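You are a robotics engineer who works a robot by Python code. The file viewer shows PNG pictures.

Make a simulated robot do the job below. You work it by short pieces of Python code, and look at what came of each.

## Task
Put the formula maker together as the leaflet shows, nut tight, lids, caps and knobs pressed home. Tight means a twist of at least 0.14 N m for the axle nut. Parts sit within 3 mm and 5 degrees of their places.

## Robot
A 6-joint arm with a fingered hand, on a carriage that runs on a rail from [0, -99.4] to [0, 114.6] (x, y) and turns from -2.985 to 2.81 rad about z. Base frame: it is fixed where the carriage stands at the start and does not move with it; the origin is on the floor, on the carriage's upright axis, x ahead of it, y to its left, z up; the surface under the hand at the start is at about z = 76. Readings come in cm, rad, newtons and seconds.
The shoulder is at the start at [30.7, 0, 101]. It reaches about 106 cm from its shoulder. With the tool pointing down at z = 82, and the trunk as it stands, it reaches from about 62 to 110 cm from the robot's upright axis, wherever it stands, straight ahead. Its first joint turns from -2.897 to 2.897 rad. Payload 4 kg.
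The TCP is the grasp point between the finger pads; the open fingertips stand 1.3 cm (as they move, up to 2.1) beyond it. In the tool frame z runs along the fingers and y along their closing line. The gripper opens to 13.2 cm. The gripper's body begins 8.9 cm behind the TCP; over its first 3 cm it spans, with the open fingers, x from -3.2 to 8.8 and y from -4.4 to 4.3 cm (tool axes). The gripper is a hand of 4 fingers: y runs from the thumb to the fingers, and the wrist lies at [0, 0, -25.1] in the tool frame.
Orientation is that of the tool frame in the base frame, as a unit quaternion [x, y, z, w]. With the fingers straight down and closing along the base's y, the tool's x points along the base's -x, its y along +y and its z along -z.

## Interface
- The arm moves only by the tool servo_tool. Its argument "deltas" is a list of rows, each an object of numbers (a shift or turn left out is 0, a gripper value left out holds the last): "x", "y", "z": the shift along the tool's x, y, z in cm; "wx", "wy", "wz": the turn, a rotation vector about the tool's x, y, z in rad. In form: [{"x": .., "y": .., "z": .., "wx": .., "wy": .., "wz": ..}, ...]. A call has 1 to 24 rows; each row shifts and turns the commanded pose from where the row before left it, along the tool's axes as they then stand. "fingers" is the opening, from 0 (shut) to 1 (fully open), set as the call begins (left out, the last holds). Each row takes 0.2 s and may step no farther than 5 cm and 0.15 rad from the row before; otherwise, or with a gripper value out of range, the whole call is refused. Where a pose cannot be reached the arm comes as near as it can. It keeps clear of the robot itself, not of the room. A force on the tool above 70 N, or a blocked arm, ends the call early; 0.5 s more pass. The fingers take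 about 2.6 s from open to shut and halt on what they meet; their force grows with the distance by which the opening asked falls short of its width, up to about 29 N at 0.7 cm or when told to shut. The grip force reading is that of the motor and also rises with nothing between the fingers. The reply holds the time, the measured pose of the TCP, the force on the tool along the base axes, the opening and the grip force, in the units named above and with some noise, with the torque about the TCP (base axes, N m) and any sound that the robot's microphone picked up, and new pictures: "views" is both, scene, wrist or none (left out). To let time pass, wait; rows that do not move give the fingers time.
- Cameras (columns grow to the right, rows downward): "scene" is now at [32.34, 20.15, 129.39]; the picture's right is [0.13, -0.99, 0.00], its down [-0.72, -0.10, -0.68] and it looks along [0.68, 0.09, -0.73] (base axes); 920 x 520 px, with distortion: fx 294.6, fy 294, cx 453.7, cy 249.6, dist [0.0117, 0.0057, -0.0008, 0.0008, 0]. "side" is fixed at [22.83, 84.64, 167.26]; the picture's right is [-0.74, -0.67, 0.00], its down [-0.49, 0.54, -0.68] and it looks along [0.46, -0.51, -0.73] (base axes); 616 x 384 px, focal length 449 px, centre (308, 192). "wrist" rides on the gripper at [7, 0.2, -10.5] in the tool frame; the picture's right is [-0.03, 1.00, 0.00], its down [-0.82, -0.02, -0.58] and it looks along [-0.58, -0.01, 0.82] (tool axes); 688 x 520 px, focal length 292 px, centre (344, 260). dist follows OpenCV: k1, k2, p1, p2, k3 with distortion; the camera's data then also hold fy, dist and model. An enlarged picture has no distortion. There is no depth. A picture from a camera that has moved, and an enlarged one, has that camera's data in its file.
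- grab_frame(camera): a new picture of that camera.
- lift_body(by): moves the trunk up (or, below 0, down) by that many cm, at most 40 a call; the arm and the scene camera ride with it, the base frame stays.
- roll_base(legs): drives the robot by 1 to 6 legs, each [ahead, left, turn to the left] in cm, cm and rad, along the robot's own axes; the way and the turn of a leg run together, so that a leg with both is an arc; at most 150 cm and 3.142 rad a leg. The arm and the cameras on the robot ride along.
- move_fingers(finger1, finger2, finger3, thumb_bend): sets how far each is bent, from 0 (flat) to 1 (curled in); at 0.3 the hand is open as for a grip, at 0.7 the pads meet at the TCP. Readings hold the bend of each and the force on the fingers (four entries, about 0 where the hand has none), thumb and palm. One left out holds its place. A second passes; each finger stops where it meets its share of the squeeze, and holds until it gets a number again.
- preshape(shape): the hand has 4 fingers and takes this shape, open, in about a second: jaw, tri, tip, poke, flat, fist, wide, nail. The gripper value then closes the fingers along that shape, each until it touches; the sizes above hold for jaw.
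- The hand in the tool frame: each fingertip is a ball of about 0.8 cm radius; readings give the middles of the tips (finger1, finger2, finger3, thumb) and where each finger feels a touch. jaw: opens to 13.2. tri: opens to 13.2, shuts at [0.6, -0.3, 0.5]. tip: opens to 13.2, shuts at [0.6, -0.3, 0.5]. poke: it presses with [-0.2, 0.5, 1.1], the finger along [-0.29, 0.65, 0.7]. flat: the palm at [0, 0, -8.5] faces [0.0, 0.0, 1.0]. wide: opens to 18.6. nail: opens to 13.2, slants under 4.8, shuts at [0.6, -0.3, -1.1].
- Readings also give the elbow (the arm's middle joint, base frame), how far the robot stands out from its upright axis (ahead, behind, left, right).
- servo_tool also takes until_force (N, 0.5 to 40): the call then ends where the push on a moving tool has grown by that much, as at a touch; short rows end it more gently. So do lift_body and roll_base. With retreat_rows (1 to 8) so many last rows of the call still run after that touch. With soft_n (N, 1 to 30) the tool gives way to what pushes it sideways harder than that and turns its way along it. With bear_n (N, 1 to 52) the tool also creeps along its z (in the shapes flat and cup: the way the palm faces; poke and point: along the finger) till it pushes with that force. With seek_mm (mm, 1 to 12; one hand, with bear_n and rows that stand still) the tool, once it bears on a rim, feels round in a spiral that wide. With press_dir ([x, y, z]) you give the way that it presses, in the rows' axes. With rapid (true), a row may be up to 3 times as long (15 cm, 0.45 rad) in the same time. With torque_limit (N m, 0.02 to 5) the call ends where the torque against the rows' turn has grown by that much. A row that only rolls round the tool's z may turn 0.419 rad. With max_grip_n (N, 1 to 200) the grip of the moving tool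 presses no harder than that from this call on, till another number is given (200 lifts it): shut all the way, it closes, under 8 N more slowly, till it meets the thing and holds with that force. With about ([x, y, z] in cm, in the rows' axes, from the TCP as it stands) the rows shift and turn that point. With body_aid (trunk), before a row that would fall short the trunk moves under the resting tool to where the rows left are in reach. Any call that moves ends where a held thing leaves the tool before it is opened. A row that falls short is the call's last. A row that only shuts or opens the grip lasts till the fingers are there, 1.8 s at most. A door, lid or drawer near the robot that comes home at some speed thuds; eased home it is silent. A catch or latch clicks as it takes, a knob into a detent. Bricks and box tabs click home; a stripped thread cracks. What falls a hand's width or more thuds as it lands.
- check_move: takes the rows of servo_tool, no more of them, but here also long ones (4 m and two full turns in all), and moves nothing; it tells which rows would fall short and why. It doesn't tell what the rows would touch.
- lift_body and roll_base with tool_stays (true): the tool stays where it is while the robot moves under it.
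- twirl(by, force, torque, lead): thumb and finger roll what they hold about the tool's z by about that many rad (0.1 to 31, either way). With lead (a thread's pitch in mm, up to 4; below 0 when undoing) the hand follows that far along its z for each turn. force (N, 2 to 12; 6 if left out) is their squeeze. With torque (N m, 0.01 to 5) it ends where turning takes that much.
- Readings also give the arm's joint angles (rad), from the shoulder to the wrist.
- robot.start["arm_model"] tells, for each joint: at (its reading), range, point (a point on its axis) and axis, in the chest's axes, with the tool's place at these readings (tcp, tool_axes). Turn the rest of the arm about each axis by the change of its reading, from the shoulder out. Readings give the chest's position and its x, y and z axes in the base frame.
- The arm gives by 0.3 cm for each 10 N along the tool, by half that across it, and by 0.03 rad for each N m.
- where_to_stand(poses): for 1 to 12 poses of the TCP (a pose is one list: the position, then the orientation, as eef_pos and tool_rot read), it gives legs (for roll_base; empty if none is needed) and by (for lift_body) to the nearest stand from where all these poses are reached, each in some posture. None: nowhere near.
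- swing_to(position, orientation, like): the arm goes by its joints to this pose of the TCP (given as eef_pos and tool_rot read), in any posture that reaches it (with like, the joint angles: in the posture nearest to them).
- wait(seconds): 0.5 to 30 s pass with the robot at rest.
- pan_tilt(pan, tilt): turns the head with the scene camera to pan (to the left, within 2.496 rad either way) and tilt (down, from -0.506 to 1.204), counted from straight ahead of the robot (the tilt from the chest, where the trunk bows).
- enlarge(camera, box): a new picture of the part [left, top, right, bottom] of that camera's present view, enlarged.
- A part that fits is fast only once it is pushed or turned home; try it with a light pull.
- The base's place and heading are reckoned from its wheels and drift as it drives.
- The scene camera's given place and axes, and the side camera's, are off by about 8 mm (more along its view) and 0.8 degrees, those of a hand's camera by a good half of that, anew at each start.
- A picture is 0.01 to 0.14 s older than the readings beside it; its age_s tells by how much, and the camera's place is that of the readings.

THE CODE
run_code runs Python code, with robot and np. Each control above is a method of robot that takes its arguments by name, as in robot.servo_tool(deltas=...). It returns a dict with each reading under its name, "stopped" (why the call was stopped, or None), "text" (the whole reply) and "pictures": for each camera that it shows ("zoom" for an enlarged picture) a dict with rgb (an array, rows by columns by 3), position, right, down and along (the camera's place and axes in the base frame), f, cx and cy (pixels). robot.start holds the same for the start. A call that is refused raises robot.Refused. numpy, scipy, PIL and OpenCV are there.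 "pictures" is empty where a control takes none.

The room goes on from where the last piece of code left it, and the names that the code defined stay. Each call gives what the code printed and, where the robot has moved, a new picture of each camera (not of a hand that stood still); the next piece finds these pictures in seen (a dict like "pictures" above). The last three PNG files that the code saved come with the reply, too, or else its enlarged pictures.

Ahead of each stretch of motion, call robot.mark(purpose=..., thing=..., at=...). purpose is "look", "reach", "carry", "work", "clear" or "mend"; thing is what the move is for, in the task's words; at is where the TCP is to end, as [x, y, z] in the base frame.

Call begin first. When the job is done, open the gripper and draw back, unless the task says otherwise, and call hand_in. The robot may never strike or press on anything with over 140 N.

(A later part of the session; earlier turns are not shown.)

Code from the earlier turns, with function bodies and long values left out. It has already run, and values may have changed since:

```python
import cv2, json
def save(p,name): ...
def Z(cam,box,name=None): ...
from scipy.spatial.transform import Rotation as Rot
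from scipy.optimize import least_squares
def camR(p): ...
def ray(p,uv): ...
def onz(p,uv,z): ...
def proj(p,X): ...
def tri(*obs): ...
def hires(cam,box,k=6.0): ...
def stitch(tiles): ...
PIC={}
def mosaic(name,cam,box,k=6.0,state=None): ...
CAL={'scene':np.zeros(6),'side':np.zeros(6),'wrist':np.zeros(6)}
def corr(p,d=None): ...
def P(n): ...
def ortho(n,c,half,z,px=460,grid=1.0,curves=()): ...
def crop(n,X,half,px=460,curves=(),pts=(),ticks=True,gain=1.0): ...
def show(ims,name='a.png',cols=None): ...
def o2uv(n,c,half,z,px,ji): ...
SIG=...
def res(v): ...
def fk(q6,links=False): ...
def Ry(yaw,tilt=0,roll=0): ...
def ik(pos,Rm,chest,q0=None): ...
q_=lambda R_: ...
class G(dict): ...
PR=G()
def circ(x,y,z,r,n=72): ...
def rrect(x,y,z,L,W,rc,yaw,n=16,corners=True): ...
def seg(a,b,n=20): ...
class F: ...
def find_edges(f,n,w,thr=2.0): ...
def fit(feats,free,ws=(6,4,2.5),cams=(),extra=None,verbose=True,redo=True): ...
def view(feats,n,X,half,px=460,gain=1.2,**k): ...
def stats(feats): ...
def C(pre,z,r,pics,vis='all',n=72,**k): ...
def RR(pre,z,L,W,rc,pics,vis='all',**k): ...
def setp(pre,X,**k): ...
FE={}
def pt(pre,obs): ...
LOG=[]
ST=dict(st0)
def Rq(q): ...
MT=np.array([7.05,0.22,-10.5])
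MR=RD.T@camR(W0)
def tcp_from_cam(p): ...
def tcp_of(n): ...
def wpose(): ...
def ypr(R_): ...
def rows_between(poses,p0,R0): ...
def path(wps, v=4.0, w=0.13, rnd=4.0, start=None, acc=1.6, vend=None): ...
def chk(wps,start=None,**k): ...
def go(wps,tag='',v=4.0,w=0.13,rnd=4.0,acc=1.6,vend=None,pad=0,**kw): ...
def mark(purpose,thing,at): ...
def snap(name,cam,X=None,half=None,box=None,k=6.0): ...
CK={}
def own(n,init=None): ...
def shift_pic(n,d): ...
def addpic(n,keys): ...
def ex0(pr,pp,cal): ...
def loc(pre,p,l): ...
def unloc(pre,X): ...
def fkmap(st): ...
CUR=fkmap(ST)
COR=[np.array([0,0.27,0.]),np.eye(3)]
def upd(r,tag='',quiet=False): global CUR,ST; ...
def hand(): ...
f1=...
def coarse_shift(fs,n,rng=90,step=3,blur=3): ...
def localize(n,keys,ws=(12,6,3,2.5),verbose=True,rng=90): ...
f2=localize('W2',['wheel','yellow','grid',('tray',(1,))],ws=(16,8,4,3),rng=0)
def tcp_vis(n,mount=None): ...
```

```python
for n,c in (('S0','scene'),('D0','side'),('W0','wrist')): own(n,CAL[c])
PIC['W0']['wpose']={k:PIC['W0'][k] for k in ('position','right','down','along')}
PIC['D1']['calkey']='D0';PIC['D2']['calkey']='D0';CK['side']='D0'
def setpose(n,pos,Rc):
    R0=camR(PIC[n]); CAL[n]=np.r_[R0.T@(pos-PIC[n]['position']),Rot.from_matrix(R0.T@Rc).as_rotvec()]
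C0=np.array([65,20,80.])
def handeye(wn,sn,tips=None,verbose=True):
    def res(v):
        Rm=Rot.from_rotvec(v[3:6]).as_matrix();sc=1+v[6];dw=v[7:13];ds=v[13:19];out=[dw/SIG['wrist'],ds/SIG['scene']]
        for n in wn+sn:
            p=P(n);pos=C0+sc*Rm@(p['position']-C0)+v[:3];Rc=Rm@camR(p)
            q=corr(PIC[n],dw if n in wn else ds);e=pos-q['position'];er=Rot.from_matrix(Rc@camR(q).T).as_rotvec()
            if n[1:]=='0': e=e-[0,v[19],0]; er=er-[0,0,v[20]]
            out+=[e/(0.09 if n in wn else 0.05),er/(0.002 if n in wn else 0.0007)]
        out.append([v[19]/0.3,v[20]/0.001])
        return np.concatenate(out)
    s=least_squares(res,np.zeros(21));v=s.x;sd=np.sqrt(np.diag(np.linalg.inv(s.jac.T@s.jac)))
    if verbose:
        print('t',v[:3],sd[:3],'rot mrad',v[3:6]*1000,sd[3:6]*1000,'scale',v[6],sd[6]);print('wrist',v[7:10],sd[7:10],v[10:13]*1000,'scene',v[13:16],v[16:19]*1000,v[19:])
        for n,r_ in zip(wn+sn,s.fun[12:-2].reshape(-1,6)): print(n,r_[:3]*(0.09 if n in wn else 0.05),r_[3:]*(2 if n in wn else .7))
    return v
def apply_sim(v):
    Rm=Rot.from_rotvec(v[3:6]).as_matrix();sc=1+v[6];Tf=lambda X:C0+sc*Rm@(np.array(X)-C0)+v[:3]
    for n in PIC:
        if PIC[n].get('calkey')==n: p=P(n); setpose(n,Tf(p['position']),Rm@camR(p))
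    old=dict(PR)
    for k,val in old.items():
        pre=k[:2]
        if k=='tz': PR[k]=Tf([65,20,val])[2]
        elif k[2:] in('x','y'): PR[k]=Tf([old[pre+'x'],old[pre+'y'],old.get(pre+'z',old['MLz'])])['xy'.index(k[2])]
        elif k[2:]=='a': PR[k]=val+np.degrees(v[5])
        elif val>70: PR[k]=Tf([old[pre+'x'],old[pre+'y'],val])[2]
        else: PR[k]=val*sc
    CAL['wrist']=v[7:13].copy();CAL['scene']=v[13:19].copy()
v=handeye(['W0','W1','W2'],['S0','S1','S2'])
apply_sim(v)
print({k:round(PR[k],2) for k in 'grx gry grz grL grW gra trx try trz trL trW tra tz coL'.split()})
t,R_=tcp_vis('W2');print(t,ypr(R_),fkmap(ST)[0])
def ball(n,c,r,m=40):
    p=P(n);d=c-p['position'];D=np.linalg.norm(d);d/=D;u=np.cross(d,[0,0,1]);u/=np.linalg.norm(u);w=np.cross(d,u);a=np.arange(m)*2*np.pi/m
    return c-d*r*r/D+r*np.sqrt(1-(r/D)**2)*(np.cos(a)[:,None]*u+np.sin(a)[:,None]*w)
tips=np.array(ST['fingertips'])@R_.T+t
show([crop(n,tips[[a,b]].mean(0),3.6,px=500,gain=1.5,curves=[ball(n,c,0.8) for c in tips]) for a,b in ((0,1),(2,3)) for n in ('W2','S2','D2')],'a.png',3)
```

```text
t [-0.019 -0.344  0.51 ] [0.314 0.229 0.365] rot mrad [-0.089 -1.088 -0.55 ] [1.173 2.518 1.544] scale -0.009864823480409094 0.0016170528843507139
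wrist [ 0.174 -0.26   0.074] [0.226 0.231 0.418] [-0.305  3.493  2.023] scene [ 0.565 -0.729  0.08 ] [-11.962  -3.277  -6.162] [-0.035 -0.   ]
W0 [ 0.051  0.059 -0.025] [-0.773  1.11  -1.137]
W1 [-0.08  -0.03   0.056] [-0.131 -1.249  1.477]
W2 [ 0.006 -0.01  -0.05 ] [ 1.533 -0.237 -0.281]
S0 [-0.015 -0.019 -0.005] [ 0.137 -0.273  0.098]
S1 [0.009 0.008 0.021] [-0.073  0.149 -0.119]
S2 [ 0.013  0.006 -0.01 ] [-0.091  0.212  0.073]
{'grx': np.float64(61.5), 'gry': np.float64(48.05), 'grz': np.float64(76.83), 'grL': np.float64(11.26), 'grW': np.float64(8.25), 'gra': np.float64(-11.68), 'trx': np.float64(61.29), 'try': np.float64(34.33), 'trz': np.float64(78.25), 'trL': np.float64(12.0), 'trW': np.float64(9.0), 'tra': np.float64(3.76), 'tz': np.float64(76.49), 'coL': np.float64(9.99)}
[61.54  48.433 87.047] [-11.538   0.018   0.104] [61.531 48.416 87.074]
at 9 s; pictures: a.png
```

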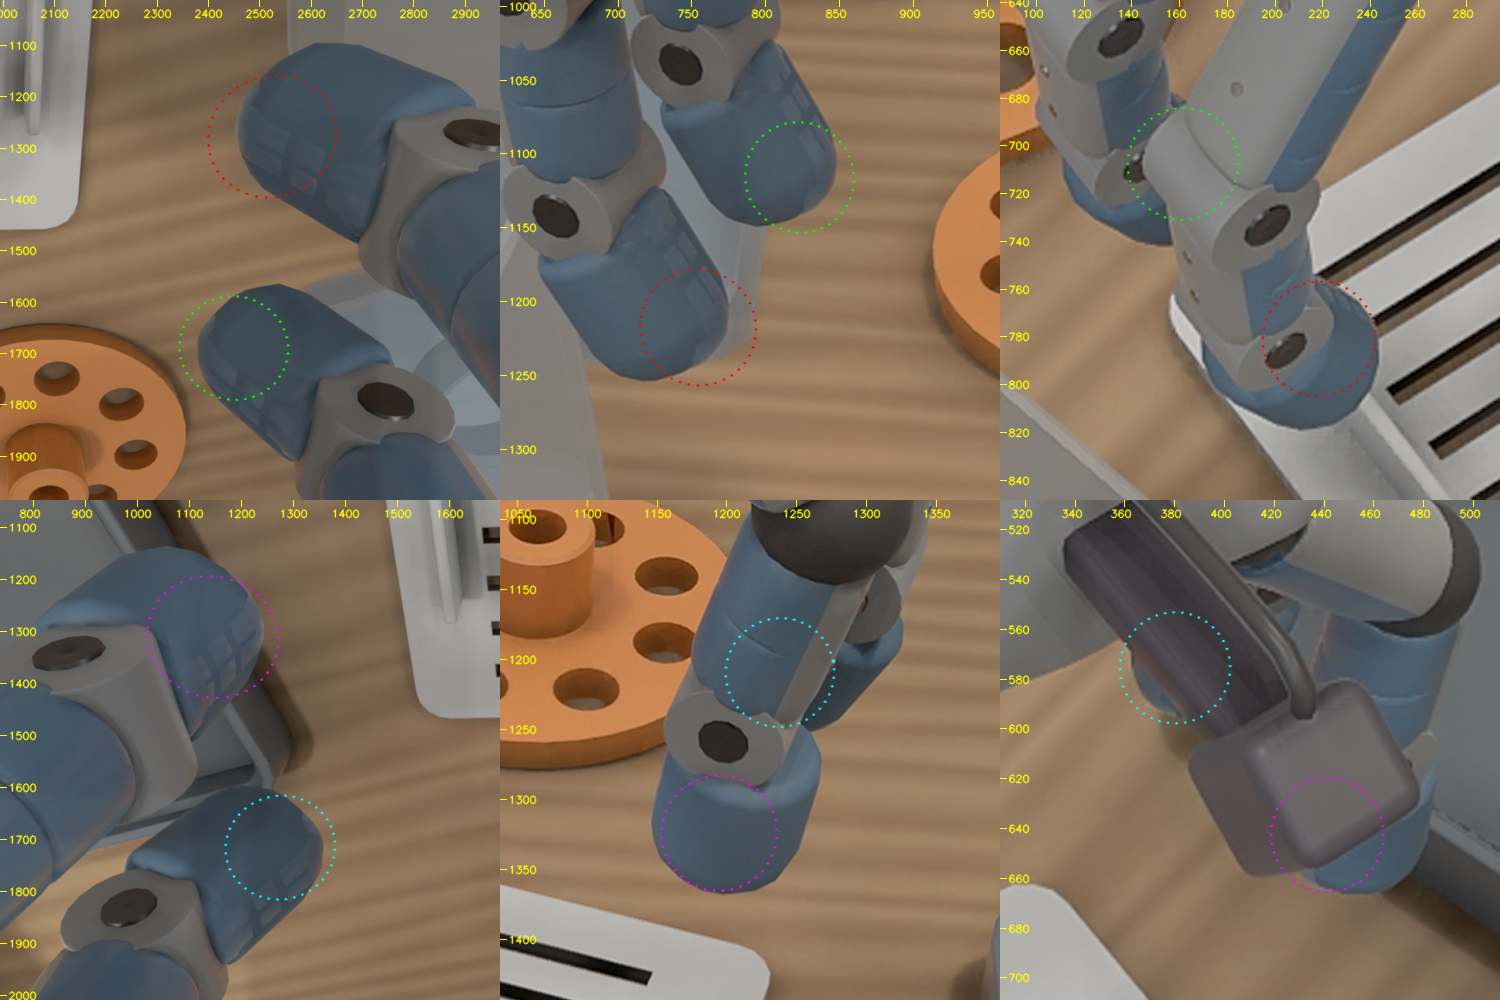

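```python
def blob(n,uv,rad,thr=None):
    im=PIC[n]['rgb'];x,y=int(uv[0]),int(uv[1]);s=im[y-rad:y+rad,x-rad:x+rad].astype(float).mean(2);s=cv2.GaussianBlur(s,(0,0),1)
    c=np.median(s[rad-3:rad+3,rad-3:rad+3]);m=(s<c+(thr or 14)).astype(np.uint8);k,l=cv2.connectedComponents(m);m=l==l[rad,rad];yy,xx=np.nonzero(m)
    return np.array([xx.mean()+x-rad,yy.mean()+y-rad]),m.sum()
pins={'f1':{'W2':(2935,1265),'S2':(658,1143)},'f2':{'W2':(2753,1793),'S2':(743,1037)},'th':{'W2':(868,1341),'S2':(1198,1259)}}
t,R_=tcp_vis('W2');PINS={}
for k,o in pins.items():
    ob=[(n,)+blob(n,uv,90 if n[0]=='W' else 30) for n,uv in o.items()];X,e=tri(*[(P(n),uv) for n,uv,a in ob]);PINS[k]=R_.T@(X-t);print(k,ob,PINS[k],e)
uv,a=blob('W2',(985,1833),90);o,d=ray(P('W2'),uv);o=R_.T@(o-t);d=R_.T@d;print('f3',o+d*(PINS['f2'][0]-o[0])/d[0])
# finger outline in the plane of the near pins, seen by the scene camera
def toolplane(n,x,half=9,zc=-5,px=720,t=None,R_=None):
    if t is None: t,R_=CUR
    s=2*half/px;ii,jj=np.mgrid[0:px,0:px];L=np.stack([np.full(ii.shape,x,float),half-(jj+.5)*s,zc-half+(ii+.5)*s],-1)
    uv=proj(P(n),L@R_.T+t).astype(np.float32);im=cv2.remap(PIC[n]['rgb'],uv[...,0],uv[...,1],cv2.INTER_LINEAR);im=np.ascontiguousarray((255*(im/255.)**0.7).astype(np.uint8))
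    for y in range(-int(half),int(half)+1):
        cv2.putText(im,str(y),(int((half-y)/s)-5,10),0,0.38,(255,255,0),1)
        for z in range(int(zc-half),int(zc+half)+1): cv2.circle(im,(int((half-y)/s),int((z-zc+half)/s)),1,(0,255,255),-1)
    for z in range(int(zc-half),int(zc+half)+1): cv2.putText(im,str(z),(1,int((z-zc+half)/s)+4),0,0.38,(255,255,0),1)
    return im
show([toolplane('S2',1.8,t=t,R_=R_),toolplane('S2',0,zc=-13,t=t,R_=R_)])
```

```text
f1 [('W2', array([2927.143, 1271.614]), np.int64(5700)), ('S2', array([ 658.073, 1143.1  ]), np.int64(592))] [ 2.99   5.809 -1.931] [0.01, 0.01]
f2 [('W2', array([2745.   , 1791.967]), np.int64(5749)), ('S2', array([ 742.355, 1040.072]), np.int64(566))] [-0.75   5.842 -1.899] [0.0, 0.0]
th [('W2', array([ 866.658, 1341.17 ]), np.int64(6142)), ('S2', array([1197.362, 1258.868]), np.int64(795))] [ 2.976 -5.006 -2.144] [0.0, 0.0]
f3 [-0.75  -5.685 -1.926]
at 9 s; pictures: a.png
```

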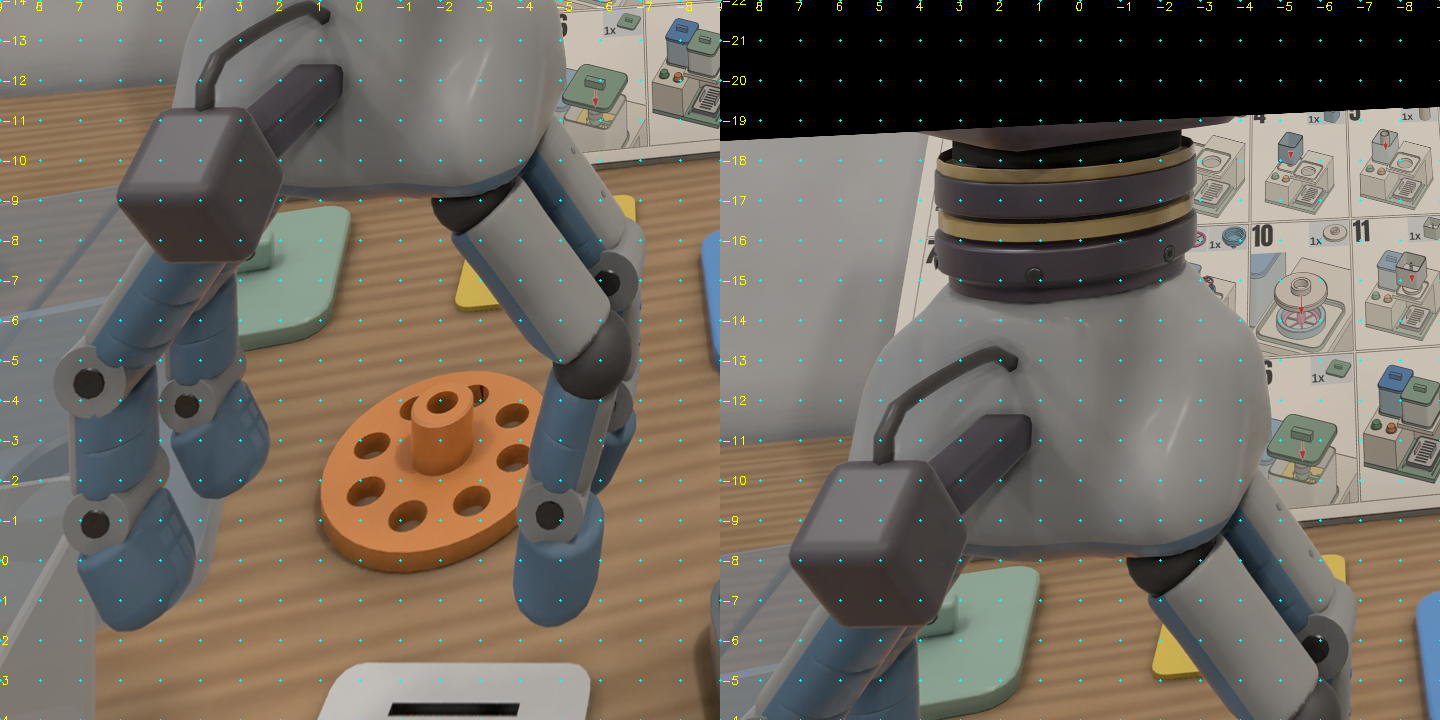

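```python
p=P('W2');Rc=camR(p)
MIDC=Rc.T@(t+R_@np.array([-0.75,(5.842-5.685)/2,-1.91])-p['position'])   # mid point of the two far pins, camera frame
def in_tool(Xc,d): return MT+MR@(d[:3]+Rot.from_rotvec(d[3:]).as_matrix()@Xc)
def handeye(wn,sn,verbose=True):
    def res(v):
        Rm=Rot.from_rotvec(v[3:6]).as_matrix();sc=1+v[6];dw=v[7:13];ds=v[13:19];out=[dw/SIG['wrist'],ds/SIG['scene']]
        for n in wn+sn:
            p=P(n);pos=C0+sc*Rm@(p['position']-C0)+v[:3];Rc=Rm@camR(p)
            q=corr(PIC[n],dw if n in wn else ds);e=pos-q['position'];er=Rot.from_matrix(Rc@camR(q).T).as_rotvec()
            if n[1:]=='0': e=e-[0,v[19],0]; er=er-[0,0,v[20]]
            out+=[e/(0.09 if n in wn else 0.05),er/(0.002 if n in wn else 0.0007)]
        out.append([v[19]/0.3,v[20]/0.001]); out.append((in_tool(MIDC,dw)-[-0.75,0,-1.91])/[0.15,0.03,0.2])
        return np.concatenate(out)
    s=least_squares(res,np.zeros(21));v=s.x;sd=np.sqrt(np.diag(np.linalg.inv(s.jac.T@s.jac)))
    if verbose:
        print('t',v[:3],sd[:3],'rot mrad',v[3:6]*1000,sd[3:6]*1000,'scale',v[6],sd[6]);print('wrist',v[7:10],sd[7:10],v[10:13]*1000,'scene',v[13:16],v[16:19]*1000,v[19:],'mid',in_tool(MIDC,v[7:13]))
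        for n,r_ in zip(wn+sn,s.fun[12:-5].reshape(-1,6)): print(n,r_[:3]*(0.09 if n in wn else 0.05),r_[3:]*(2 if n in wn else .7))
    return v
v=handeye(['W0','W1','W2'],['S0','S1','S2']);apply_sim(v)
def fix(n):
    global CUR
    t,R_=tcp_vis(n);a,b=fkmap(PIC[n]['state']);COR[0]=t-a;COR[1]=R_@b.T;a,b=fkmap(ST);CUR=(a+COR[0],COR[1]@b);print('fix',n,'tcp',t,ypr(R_),'cor',COR[0],Rot.from_matrix(COR[1]).as_rotvec()*1000)
fix('W2')
g=np.array([PR.grx,PR.gry,PR.grz+1.3+0.15]);print(g,PR.tz)
mark('reach','drip tray grid',g)
go([(g,Ry(PR.gra))],'down',v=2.5,fingers=0.545);hand()
upd(robot.servo_tool(deltas=[{'x':0}],fingers=0,max_grip_n=15),'grip');hand()
```

```text
t [-0.009 -0.075 -0.002] [0.154 0.072 0.185] rot mrad [-0.008  0.089  0.071] [1.155 2.474 1.516] scale 5.43261237477451e-05 0.0015252695696174737
wrist [ 0.097 -0.258  0.074] [0.036 0.136 0.167] [-0.223  3.497  1.963] scene [ 0.638 -0.718  0.065] [-12.051  -3.328  -6.211] [-0.036 -0.   ] mid [-0.749  0.001 -1.91 ]
W0 [ 0.049  0.059 -0.024] [-0.752  1.115 -1.119]
W1 [-0.083 -0.029  0.057] [-0.109 -1.243  1.496]
W2 [ 0.011 -0.009 -0.051] [ 1.538 -0.235 -0.261]
S0 [-0.013 -0.019 -0.005] [ 0.137 -0.272  0.097]
S1 [0.009 0.007 0.021] [-0.073  0.149 -0.118]
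S2 [ 0.011  0.005 -0.011] [-0.091  0.212  0.074]
fix W2 tcp [61.545 48.435 87.046] [-11.537   0.018   0.105] cor [ 0.013  0.019 -0.028] [ 0.348  1.932 -0.858]
[61.489 47.975 78.281] 76.4901101362234
[down] t=10.8 tcp=[61.36 47.98 78.16] ypr=[-11.5   0.   -0. ] read-fk=[-0.03 -0.09  0.06] cam-fk=[0.05 0.04 0.14] F=[0.3, -0.7, 0.3] T=[-0.03, -0.03, 0.0] gap=7.19 grip=0.1 stop=None joints allow a turn about the tool's z of: [3.665, -2.269]
   tips [[1.83, 4.41, 0.53], [-1.8, 4.46, 0.51], [-1.82, -4.42, 0.45], [1.79, -4.39, 0.68]] bend [0.48, 0.48, 0.48, 0.49] ff [0.1, 0.1, 0.0, 0.0, 0.0, 0.1] {}
[grip] t=13.8 tcp=[61.36 47.99 78.24] ypr=[-11.5  -0.1   0. ] read-fk=[-0.06 -0.09  0.03] cam-fk=[0.03 0.04 0.07] F=[-0.5, 1.3, 0.7] T=[0.01, 0.02, -0.03] gap=0.00 grip=15.2 stop=None mean force: [0.12, 0.0, 0.04] | touch: [-, [-1.83, 0.17, 0.57], [-1.84, -0.11, 0.66], -] | joints allow a turn about the tool's z of: [3.665, -2.269]
   tips [[1.75, 0.67, 0.61], [-1.73, 0.74, 0.67], [-1.78, -0.66, 0.64], [1.81, -0.43, 0.66]] bend [0.7, 0.7, 0.7, 0.7] ff [0.0, 4.1, 3.9, 0.0, 0.0, 0.0] {'touch': [None, [-1.83, 0.17, 0.57], [-1.84, -0.11, 0.66], None]}
at 14 s; pictures: scene, wrist, side
```

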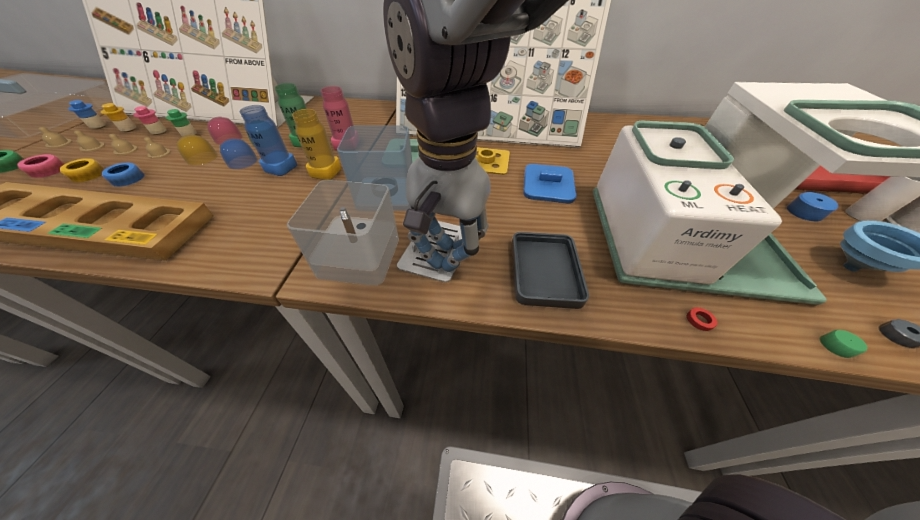

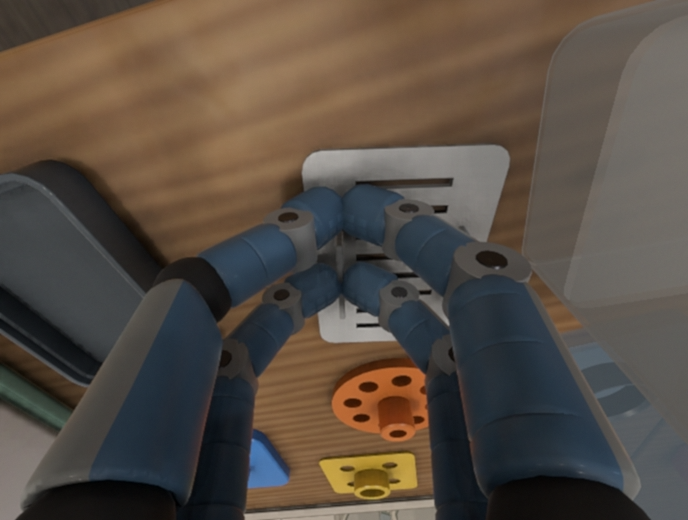

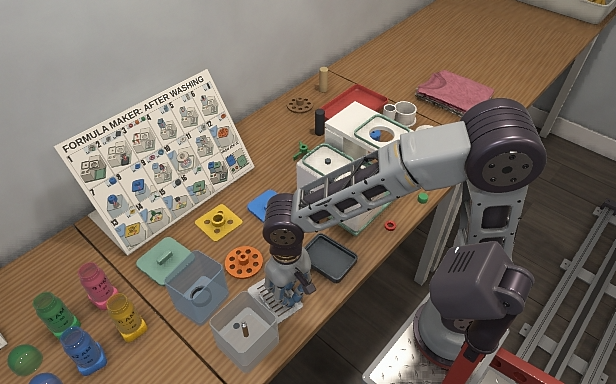

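```python
snap('S3','scene',box=[280,170,600,320]); snap('W3','wrist',box=[230,100,620,500]); snap('D3','side',box=[205,250,345,375])
own('S3',CAL['S2']);own('W3',CAL['wrist'])
f2=localize('W3',[('wheel',(0,1)),'yellow'],ws=(12,6,3))
f1=localize('S3',['tray',('cont',(1,))],ws=(6,3),rng=0)
t,R_=tcp_vis('W3');print(t,ypr(R_),CUR[0])
tips=np.array(ST['fingertips'])@R_.T+t
show([crop(n,(61.5,50,78),7,px=520,gain=1.4,curves=[ball(n,c,0.8) for c in tips]) for n in ('W3','S3','D3')],'a.png',3)
show([crop(n,tips.mean(0),3,px=700,gain=1.6) for n in ('W3','S3')],'b.png')
```

```text
coarse 2.179617823246051 0 12

W3 [ 0.138 -0.336  0.195  0.001  0.003  0.002] [0.022 0.018 0.041 0.001 0.001 0.001]
0 W3:36/0.2 | 1 W3:19/0.4 | 2 W3:72/0.1 | 3 W3:73/0.1 | 

S3 [ 0.603 -0.742  0.105 -0.013 -0.003 -0.008] [0.101 0.096 0.024 0.002 0.002 0.001]
0 S3:38/0.3 | 1 S3:40/0.1 | 2 S3:23/1.4 | 3 S3:39/0.1 | 
[61.384 48.041 78.182] [-11.565   0.034   0.057] [61.361 47.987 78.236]
at 14 s; pictures: a.png, b.png
```

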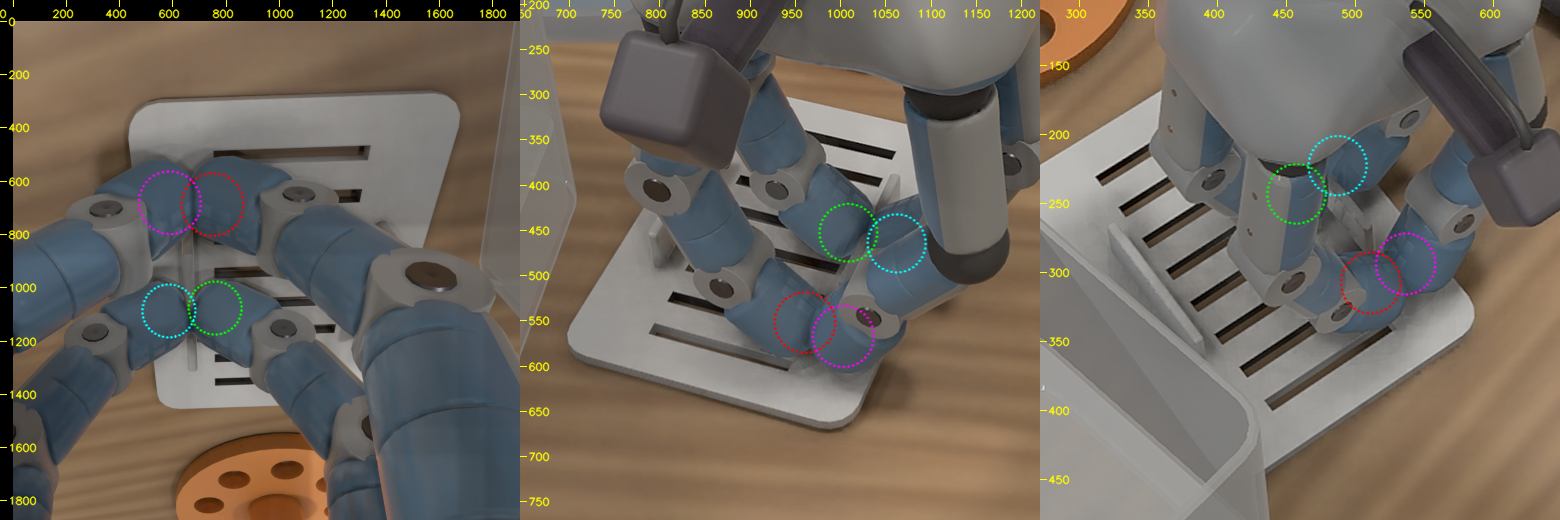

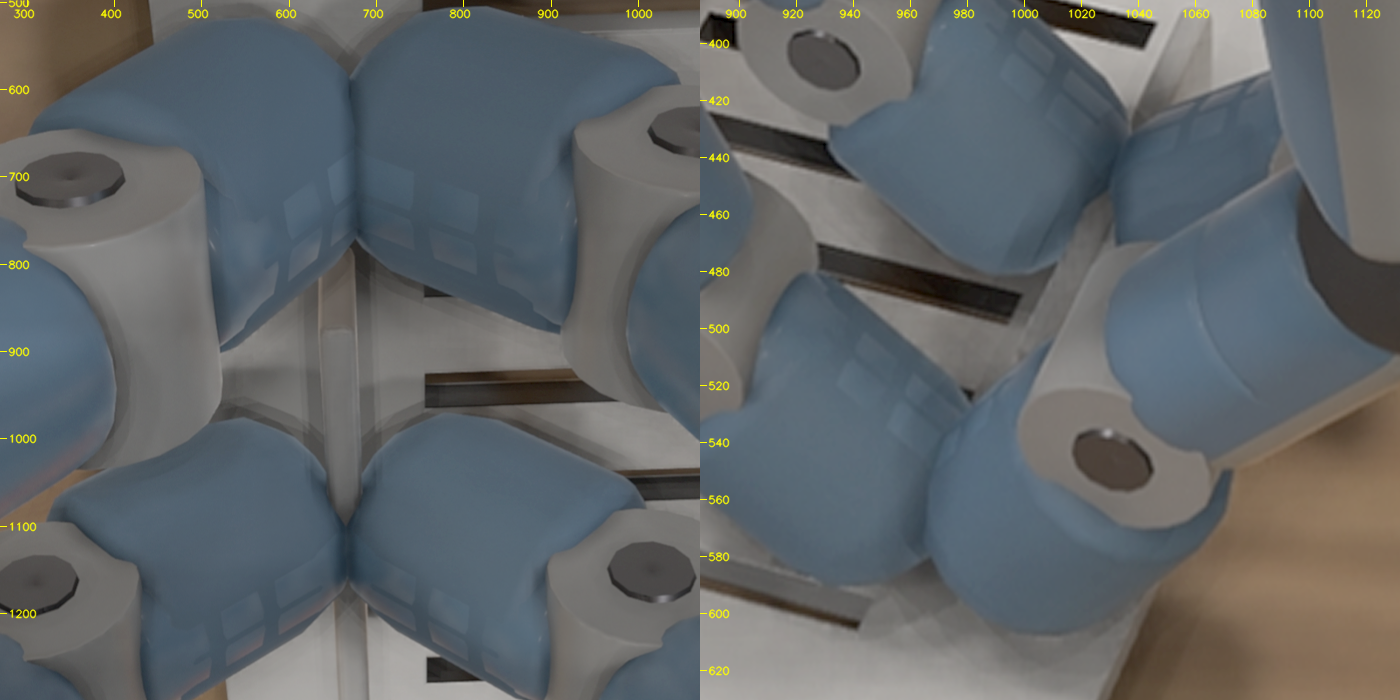

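```python
show([ortho(n,(62,50.5),8,76.83,px=520) for n in ('W3','S3','D3')],'a.png')
OLD=dict(PR)
f=RR('gr','grz','grL','grW','grrc','W3 S3 D3',pol=(-1,-1,-1))
PR['grx']+=0.6;PR['gry']+=2.7
sc=coarse_shift([f],'W3',60);print(sc)
fit([f],'grx gry gra',ws=(30,15,8,4,3));stats([f])
print(R_.T@(np.array([PR.grx,PR.gry,PR.grz])-t))
show([view([f],n,(62,50.5,77),7.5,px=500) for n in ('W3','S3','D3')],'b.png')
print(LOG[-1]['text'])
```

```text
(np.float64(0.5439734213330745), np.int64(6), np.int64(-21))
grx=61.83(0.02) gry=50.75(0.01) gra=-11.36(0.12)
0 W3:13/0.5 S3:23/1.1 D3:25/0.6 | 
[0.108 2.742 1.354]
clock: 13.8
eef_pos: [61.29, 47.88, 78.29]
tool_rot: [0.1, 0.995, 0.0, 0.001]
contact_force: [-0.5, 1.3, 0.7]
mean force: [0.12, 0.0, 0.04]
ft_torque: [0.01, 0.02, -0.03]
finger_gap: 0.0
grip_force: 15.2
shape: jaw
bend: [0.7, 0.7, 0.7, 0.7]
finger forces: [0.0, 4.1, 3.9, 0.0, 0.0, 0.0]
fingertips: [[1.75, 0.67, 0.61], [-1.73, 0.74, 0.67], [-1.78, -0.66, 0.64], [1.81, -0.43, 0.66]]
touch: [-, [-1.83, 0.17, 0.57], [-1.84, -0.11, 0.66], -]
joint angles: [-0.672, 0.052, 0.0, 2.171, -0.002, 0.916, -0.695]
elbow: [36.22, 28.08, 123.15]
joints allow a turn about the tool's z of: [3.665, -2.269]
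trunk travel left (down, up): [-12.5, 50.3]
robot x, y, heading: [-0.37, 24.16, 0.001]
stands out: [67.7, 30.0, 113.8, 146.2]
chest position: [31.19, 23.92, 80.91]
chest axes: [[1.0, 0.0023, 0.0], [-0.0023, 1.0, 0.0], [0.0, 0.0, 1.0]]
head pan, tilt: [0.133, 0.819]
at 14 s; pictures: a.png, b.png
```

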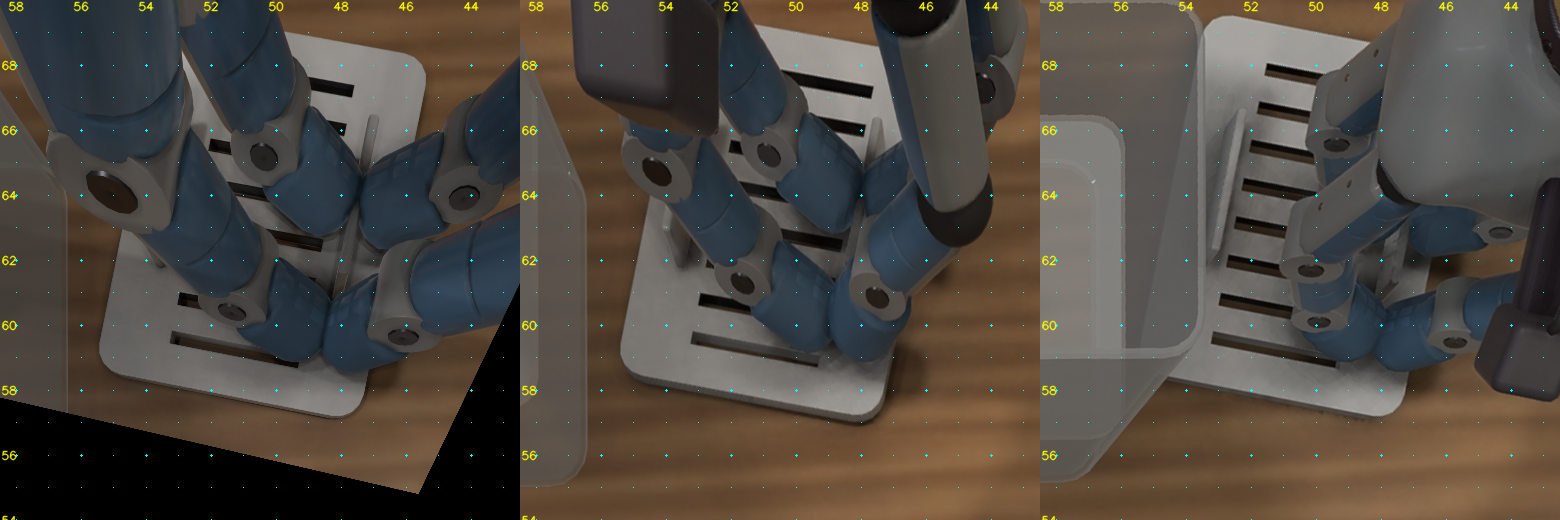

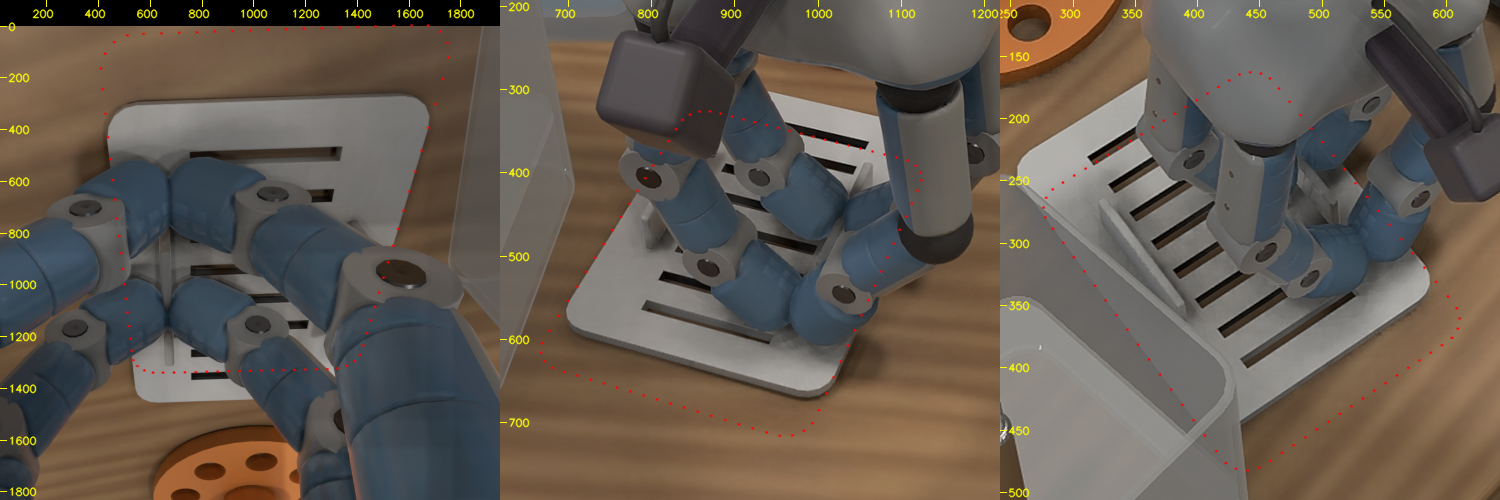

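```python
PR['grx'],PR['gry'],PR['gra']=63.4,50.4,-11.4
f=RR('gr','grz','grL','grW','grrc','W3 S3 D3',pol=(-1,-1,-1));fit([f],'grx gry gra',ws=(30,15,8,4,3));stats([f])
FE['grid0']=FE.pop('grid')
fix('W3');t,R_=CUR;print(R_.T@(np.array([PR.grx,PR.gry,PR.grz])-t))
mark('carry','drip tray grid',CUR[0]+[0,-1,1.2])
go([(CUR[0]+[0,0,1.2],None)],'lift',v=0.5,acc=0.4);hand()
snap('S4','scene',box=[370,190,600,315]); snap('W4','wrist',box=[280,110,540,370])
show([crop(n,(63.4,50.4,78),7.5,px=700,gain=1.3) for n in ('W4','S4')])
```

```text
grx=63.36(0.00) gry=50.44(0.01) gra=-11.09(0.08)
0 W3:27/0.2 S3:48/0.6 D3:57/0.2 | 
fix W3 tcp [61.384 48.041 78.182] [-11.565   0.034   0.057] cor [ 0.037  0.072 -0.082] [ 0.843  3.355 -1.556]
[-1.454  2.74   1.353]
[lift] t=15.2 tcp=[61.46 48.   79.26] ypr=[-11.6   0.1  -0. ] read-fk=[-0.01  0.09  0.14] cam-fk=[-0.06  0.01 -0.07] F=[-0.3, -0.6, 0.0] T=[-0.02, 0.01, 0.04] gap=0.00 grip=14.7 stop=None touch: [-, [-1.78, 0.17, 0.4], [-1.8, -0.12, 0.51], -] | joints allow a turn about the tool's z of: [3.665, -2.269]
   tips [[1.81, 0.64, 0.54], [-1.72, 0.69, 0.54], [-1.85, -0.59, 0.38], [1.8, -0.34, 0.56]] bend [0.7, 0.71, 0.71, 0.7] ff [0.0, 14.2, 14.1, 0.0, 0.0, 0.1] {'touch': [None, [-1.78, 0.17, 0.4], [-1.8, -0.12, 0.51], None]}
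at 15 s; pictures: scene, wrist, side, a.png
```

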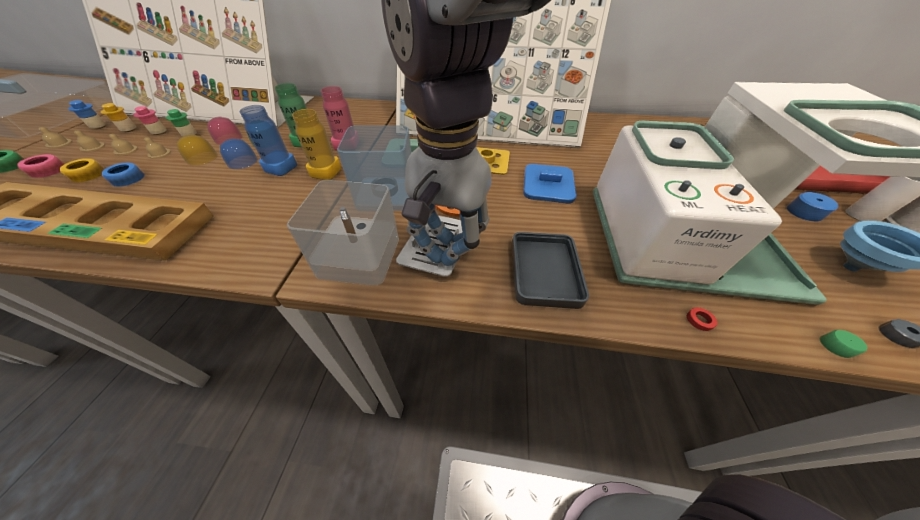

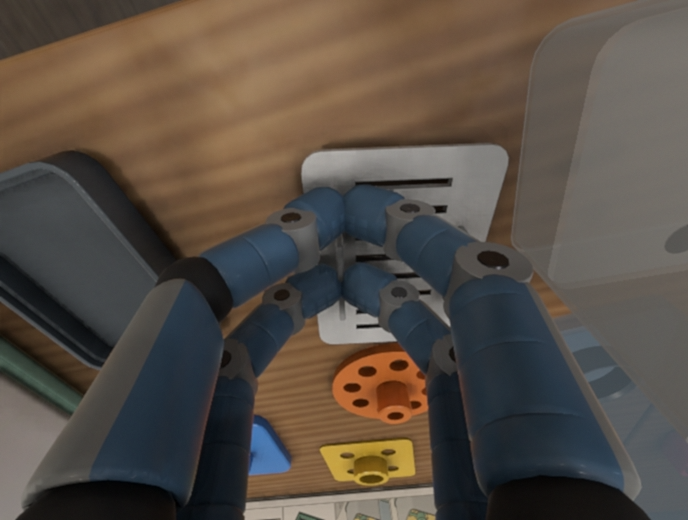

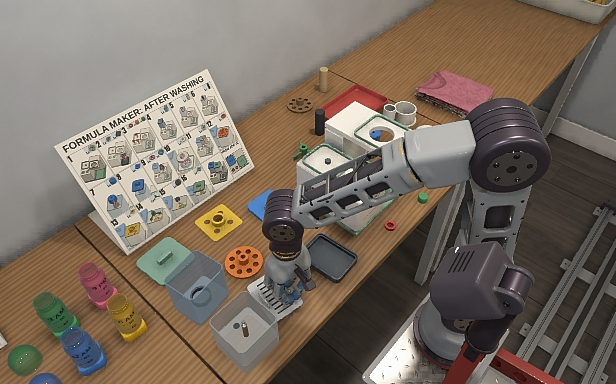

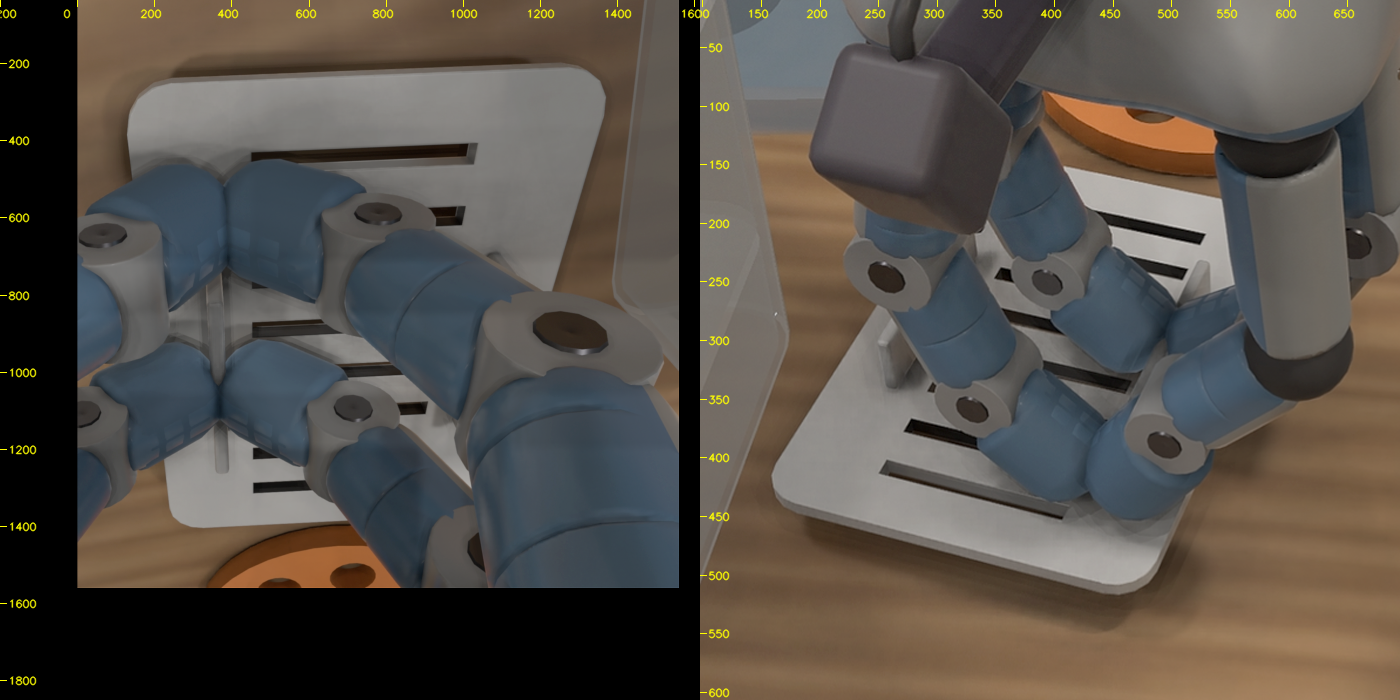

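```python
def cam_from_tcp(t,R_):
    d=CAL['wrist'];Rc=R_@MR;return t+R_@MT+Rc@d[:3],Rc@Rot.from_rotvec(d[3:]).as_matrix()
def adopt(n):
    p=PIC[n];p['given']={k:p[k] for k in ('position','right','down','along')}
    if p['cam']=='wrist':
        a,b=fkmap(p['state']);pos,Rc=cam_from_tcp(a+COR[0],COR[1]@b);SIG[n]=np.array([.15,.15,.15,.0015,.0015,.0015])
    else:
        q=corr(p,CAL[CK.get(p['cam'],p['cam'])]);pos,Rc=q['position'],camR(q);SIG[n]=np.array([.05,.05,.05,.0005,.0005,.0005])
    p['position']=pos;p['right'],p['down'],p['along']=Rc.T;CAL[n]=np.zeros(6);p['calkey']=n;return n
def shot(n,cam,X=None,half=None,box=None,k=6.0):
    snap(n,cam,X,half,box,k);return adopt(n)
def pose6(p,pre): return np.array([p[pre+'x'],p[pre+'y'],p[pre+'z']]),Rot.from_euler('ZYX',[p[pre+'a'],p[pre+'p'],p[pre+'q']],degrees=True).as_matrix()
def set6(pre,t,R_):
    PR[pre+'x'],PR[pre+'y'],PR[pre+'z']=map(float,t);PR[pre+'a'],PR[pre+'p'],PR[pre+'q']=map(float,Rot.from_matrix(R_).as_euler('ZYX',degrees=True))
def F6(pre,fn,pics,vis='all',keep=None,**k):
    def g(p):
        t,R_=pose6(p,pre);X,T,N=fn(p);return X@R_.T+t,T@R_.T,N@R_.T
    kp=None if keep is None else (lambda X:keep(fn(PR)[0]))
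    return F(g,pics,vis,keep=kp,**k)
def rel(a,b): return a[1].T@(b[0]-a[0]),a[1].T@b[1]          # b in the frame of a
def comp(a,b): return a[0]+a[1]@b[0],a[1]@b[1]
def inv(a): return -a[1].T@a[0],a[1].T
def Rz(a): return Rot.from_euler('z',a,degrees=True).as_matrix()
def occl(n,X,margin=0.15):
    # True where a finger hides X from the camera of picture n (capsules through the read fingertips)
    st=PIC[n]['state'];a,b=fkmap(st);t,R_=a+COR[0],COR[1]@b;o=R_.T@(P(n)['position']-t);L=(X-t)@R_;hid=np.zeros(len(X),bool)
    for tip in np.array(st['fingertips']):
        s=np.sign(tip[1]) or 1;g=abs(tip[1]);kn=np.array([tip[0],s*(3.6+0.5*g),-5.2]);pin=np.array([tip[0],s*(2.3+0.75*g),-1.3]);ba=np.array([tip[0],s*2.9,-9])
        for A,B in ((tip+[0,s*0.4,-0.1],pin),(pin,kn),(kn,ba)):
            for u in np.linspace(0,1,8):
                c=A+u*(B-A);d=L-o;D=np.linalg.norm(d,axis=1);d=d/D[:,None];pr=(c-o)@d.T;hid|=(np.linalg.norm(c-o-pr[:,None]*d,axis=1)<1.15+margin)&(pr<D)
    return hid
def mask2(s,pr,n,p):
    X,T,N=s.geo(pr,n); v=p['position']-X; v/=np.linalg.norm(v,axis=1)[:,None]; d=(v*N).sum(1)
    m={'all':d>-9,'near':d>0.05,'far':d<-0.05}[s.vis]
    if s.keep is not None: m&=s.keep(s.fn(pr)[0])
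    if PIC[n].get('occ',True) and 'given' in PIC[n]: m&=~occl(n,X)
    return m
F.mask=mask2
COR[1]=Rot.from_rotvec([0.0003,0.002,-0.0009]).as_matrix();upd(dict(ST),'x',True)
adopt('W4');adopt('S4')
set6('hh',[PR.grx+0.07,PR.gry-0.04,PR.grz+1.1],Rz(PR.gra))
gridF=lambda pics:[F6('hh',lambda p:rrect(0,0,0,p.grL,p.grW,p.grrc,0),pics,pol=(-1,-1,-1))]
fs=gridF('W4 S4');fit(fs,'hhx hhy hhz hha hhp hhq',ws=(14,8,4,3));stats(fs)
HOLD=rel(CUR,pose6(PR,'hh'));print(HOLD[0])
show([view(fs,n,(63.4,50.4,78),7.5,px=500) for n in ('W4','S4')])
def tcp_for(t,R_): return comp((np.array(t,float),R_),inv(HOLD))
tg=tcp_for([PR.trx,PR['try'],PR.trz+0.9],Rz(PR.tra));print(tg[0],ypr(tg[1]))
chk([(CUR[0]+[0,-0.7,1.8],None),(tg[0]+[0,0,0.6],tg[1]),tg],v=2.5)
```

```text
hhx=63.41(0.01) hhy=50.38(0.01) hhz=78.03(0.01) hha=-11.42(0.08) hhp=0.01(0.10) hhq=-2.34(0.20)
0 W4:45/0.3 S4:41/0.8 | 
[-1.431  2.718  1.233]
[60.028 31.403 80.269] [3.595 0.021 2.294]
rows 9 min joint margin 0.21 at 8 q_end [-0.22  -0.18   2.351  0.048  0.965 -1.44 ]
every row is in reach
fingertips at the last pose, as now bent (base frame): [[58.1, 31.9, 80.0], [61.7, 32.2, 80.0], [61.7, 30.9, 80.0], [58.1, 30.9, 79.9]]
at 15 s; pictures: scene, wrist, side, a.png
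```

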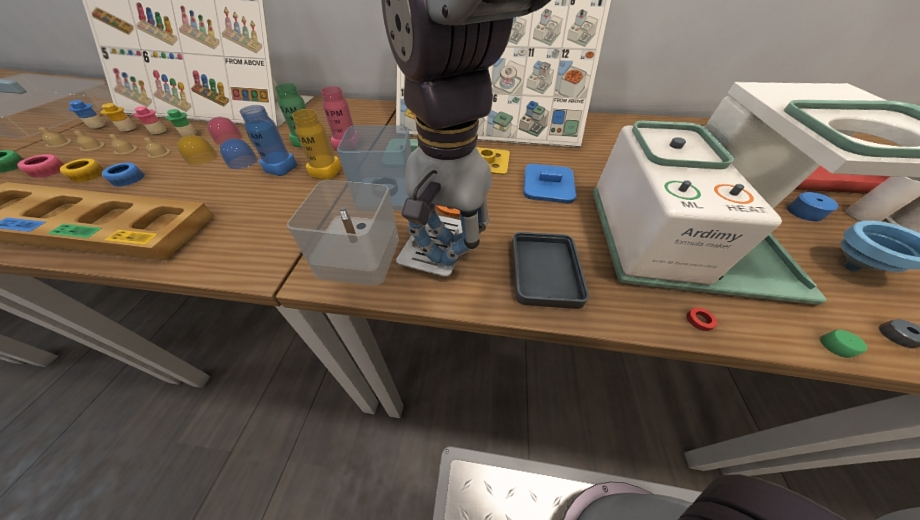

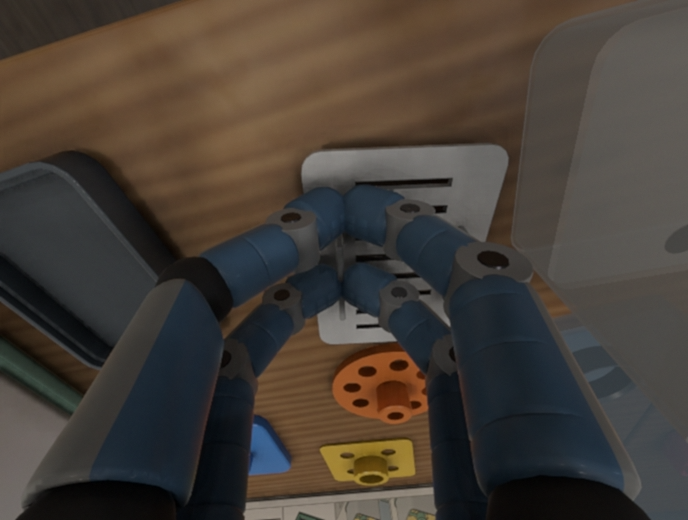

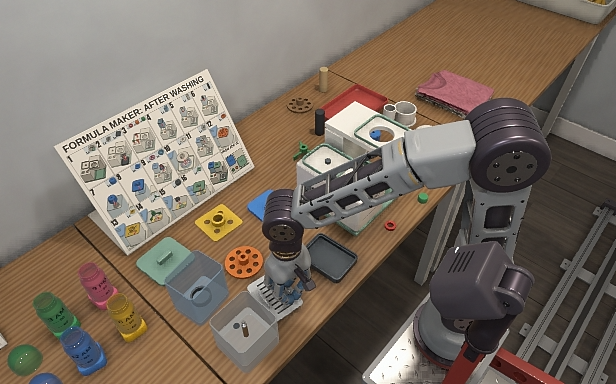

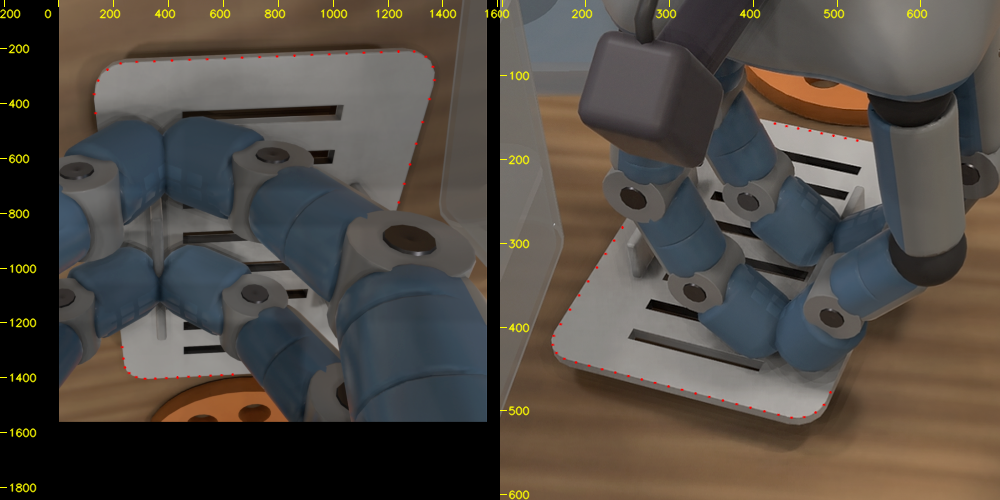

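```python
mark('carry','drip tray grid',tg[0]-[0,0,0.9])
go([(CUR[0]+[0,-0.7,1.8],None),(tg[0]+[0,0,0.6],tg[1]),tg],'to tray',v=2.5);hand()
shot('S5','scene',box=[480,190,730,340]); shot('W5','wrist',box=[200,110,560,400])
f1=localize('S5',[('tray',(2,)),'ring'],ws=(5,3),rng=0)
set6('hh',*comp(CUR,HOLD));fs=gridF('W5 S5')
ft=[RR('tr','trb','trL','trW','trrc','W5 S5','near',pol=(1,0.5,0)),RR('tr','trz','trL','trW','trrc','W5 S5','near',pol=(-1,-1,-1))]
show([view(fs+ft,n,(61.3,34.3,78),7.5,px=700,gain=1.5) for n in ('W5','S5')])
```

```text
[to tray] t=17.4 tcp=[59.94 31.25 80.35] ypr=[3.3 0.1 2.4] read-fk=[0.09 0.08 0.04] cam-fk=[ 0.17  0.08 -0.01] F=[-0.1, 0.2, -0.2] T=[0.03, -0.02, -0.03] gap=0.00 grip=15.2 stop=None touch: [-, [-1.82, 0.11, 0.35], [-1.79, -0.07, 0.48], -] | joints allow a turn about the tool's z of: [4.363, -1.571]
   tips [[1.81, 0.64, 0.54], [-1.72, 0.69, 0.54], [-1.85, -0.59, 0.38], [1.8, -0.34, 0.56]] bend [0.7, 0.71, 0.71, 0.7] ff [0.0, 14.1, 14.0, 0.0, 0.0, 0.1] {'touch': [None, [-1.82, 0.11, 0.35], [-1.79, -0.07, 0.48], None]}

S5 [ 0.006 -0.005  0.02   0.    -0.     0.   ] [0.022 0.022 0.024 0.001 0.    0.   ]
0 S5:36/0.5 | 1 S5:72/1.5 | 2 S5:72/0.7 | 3 S5:29/0.8 |
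at 17 s; pictures: scene, wrist, side, a.png
```

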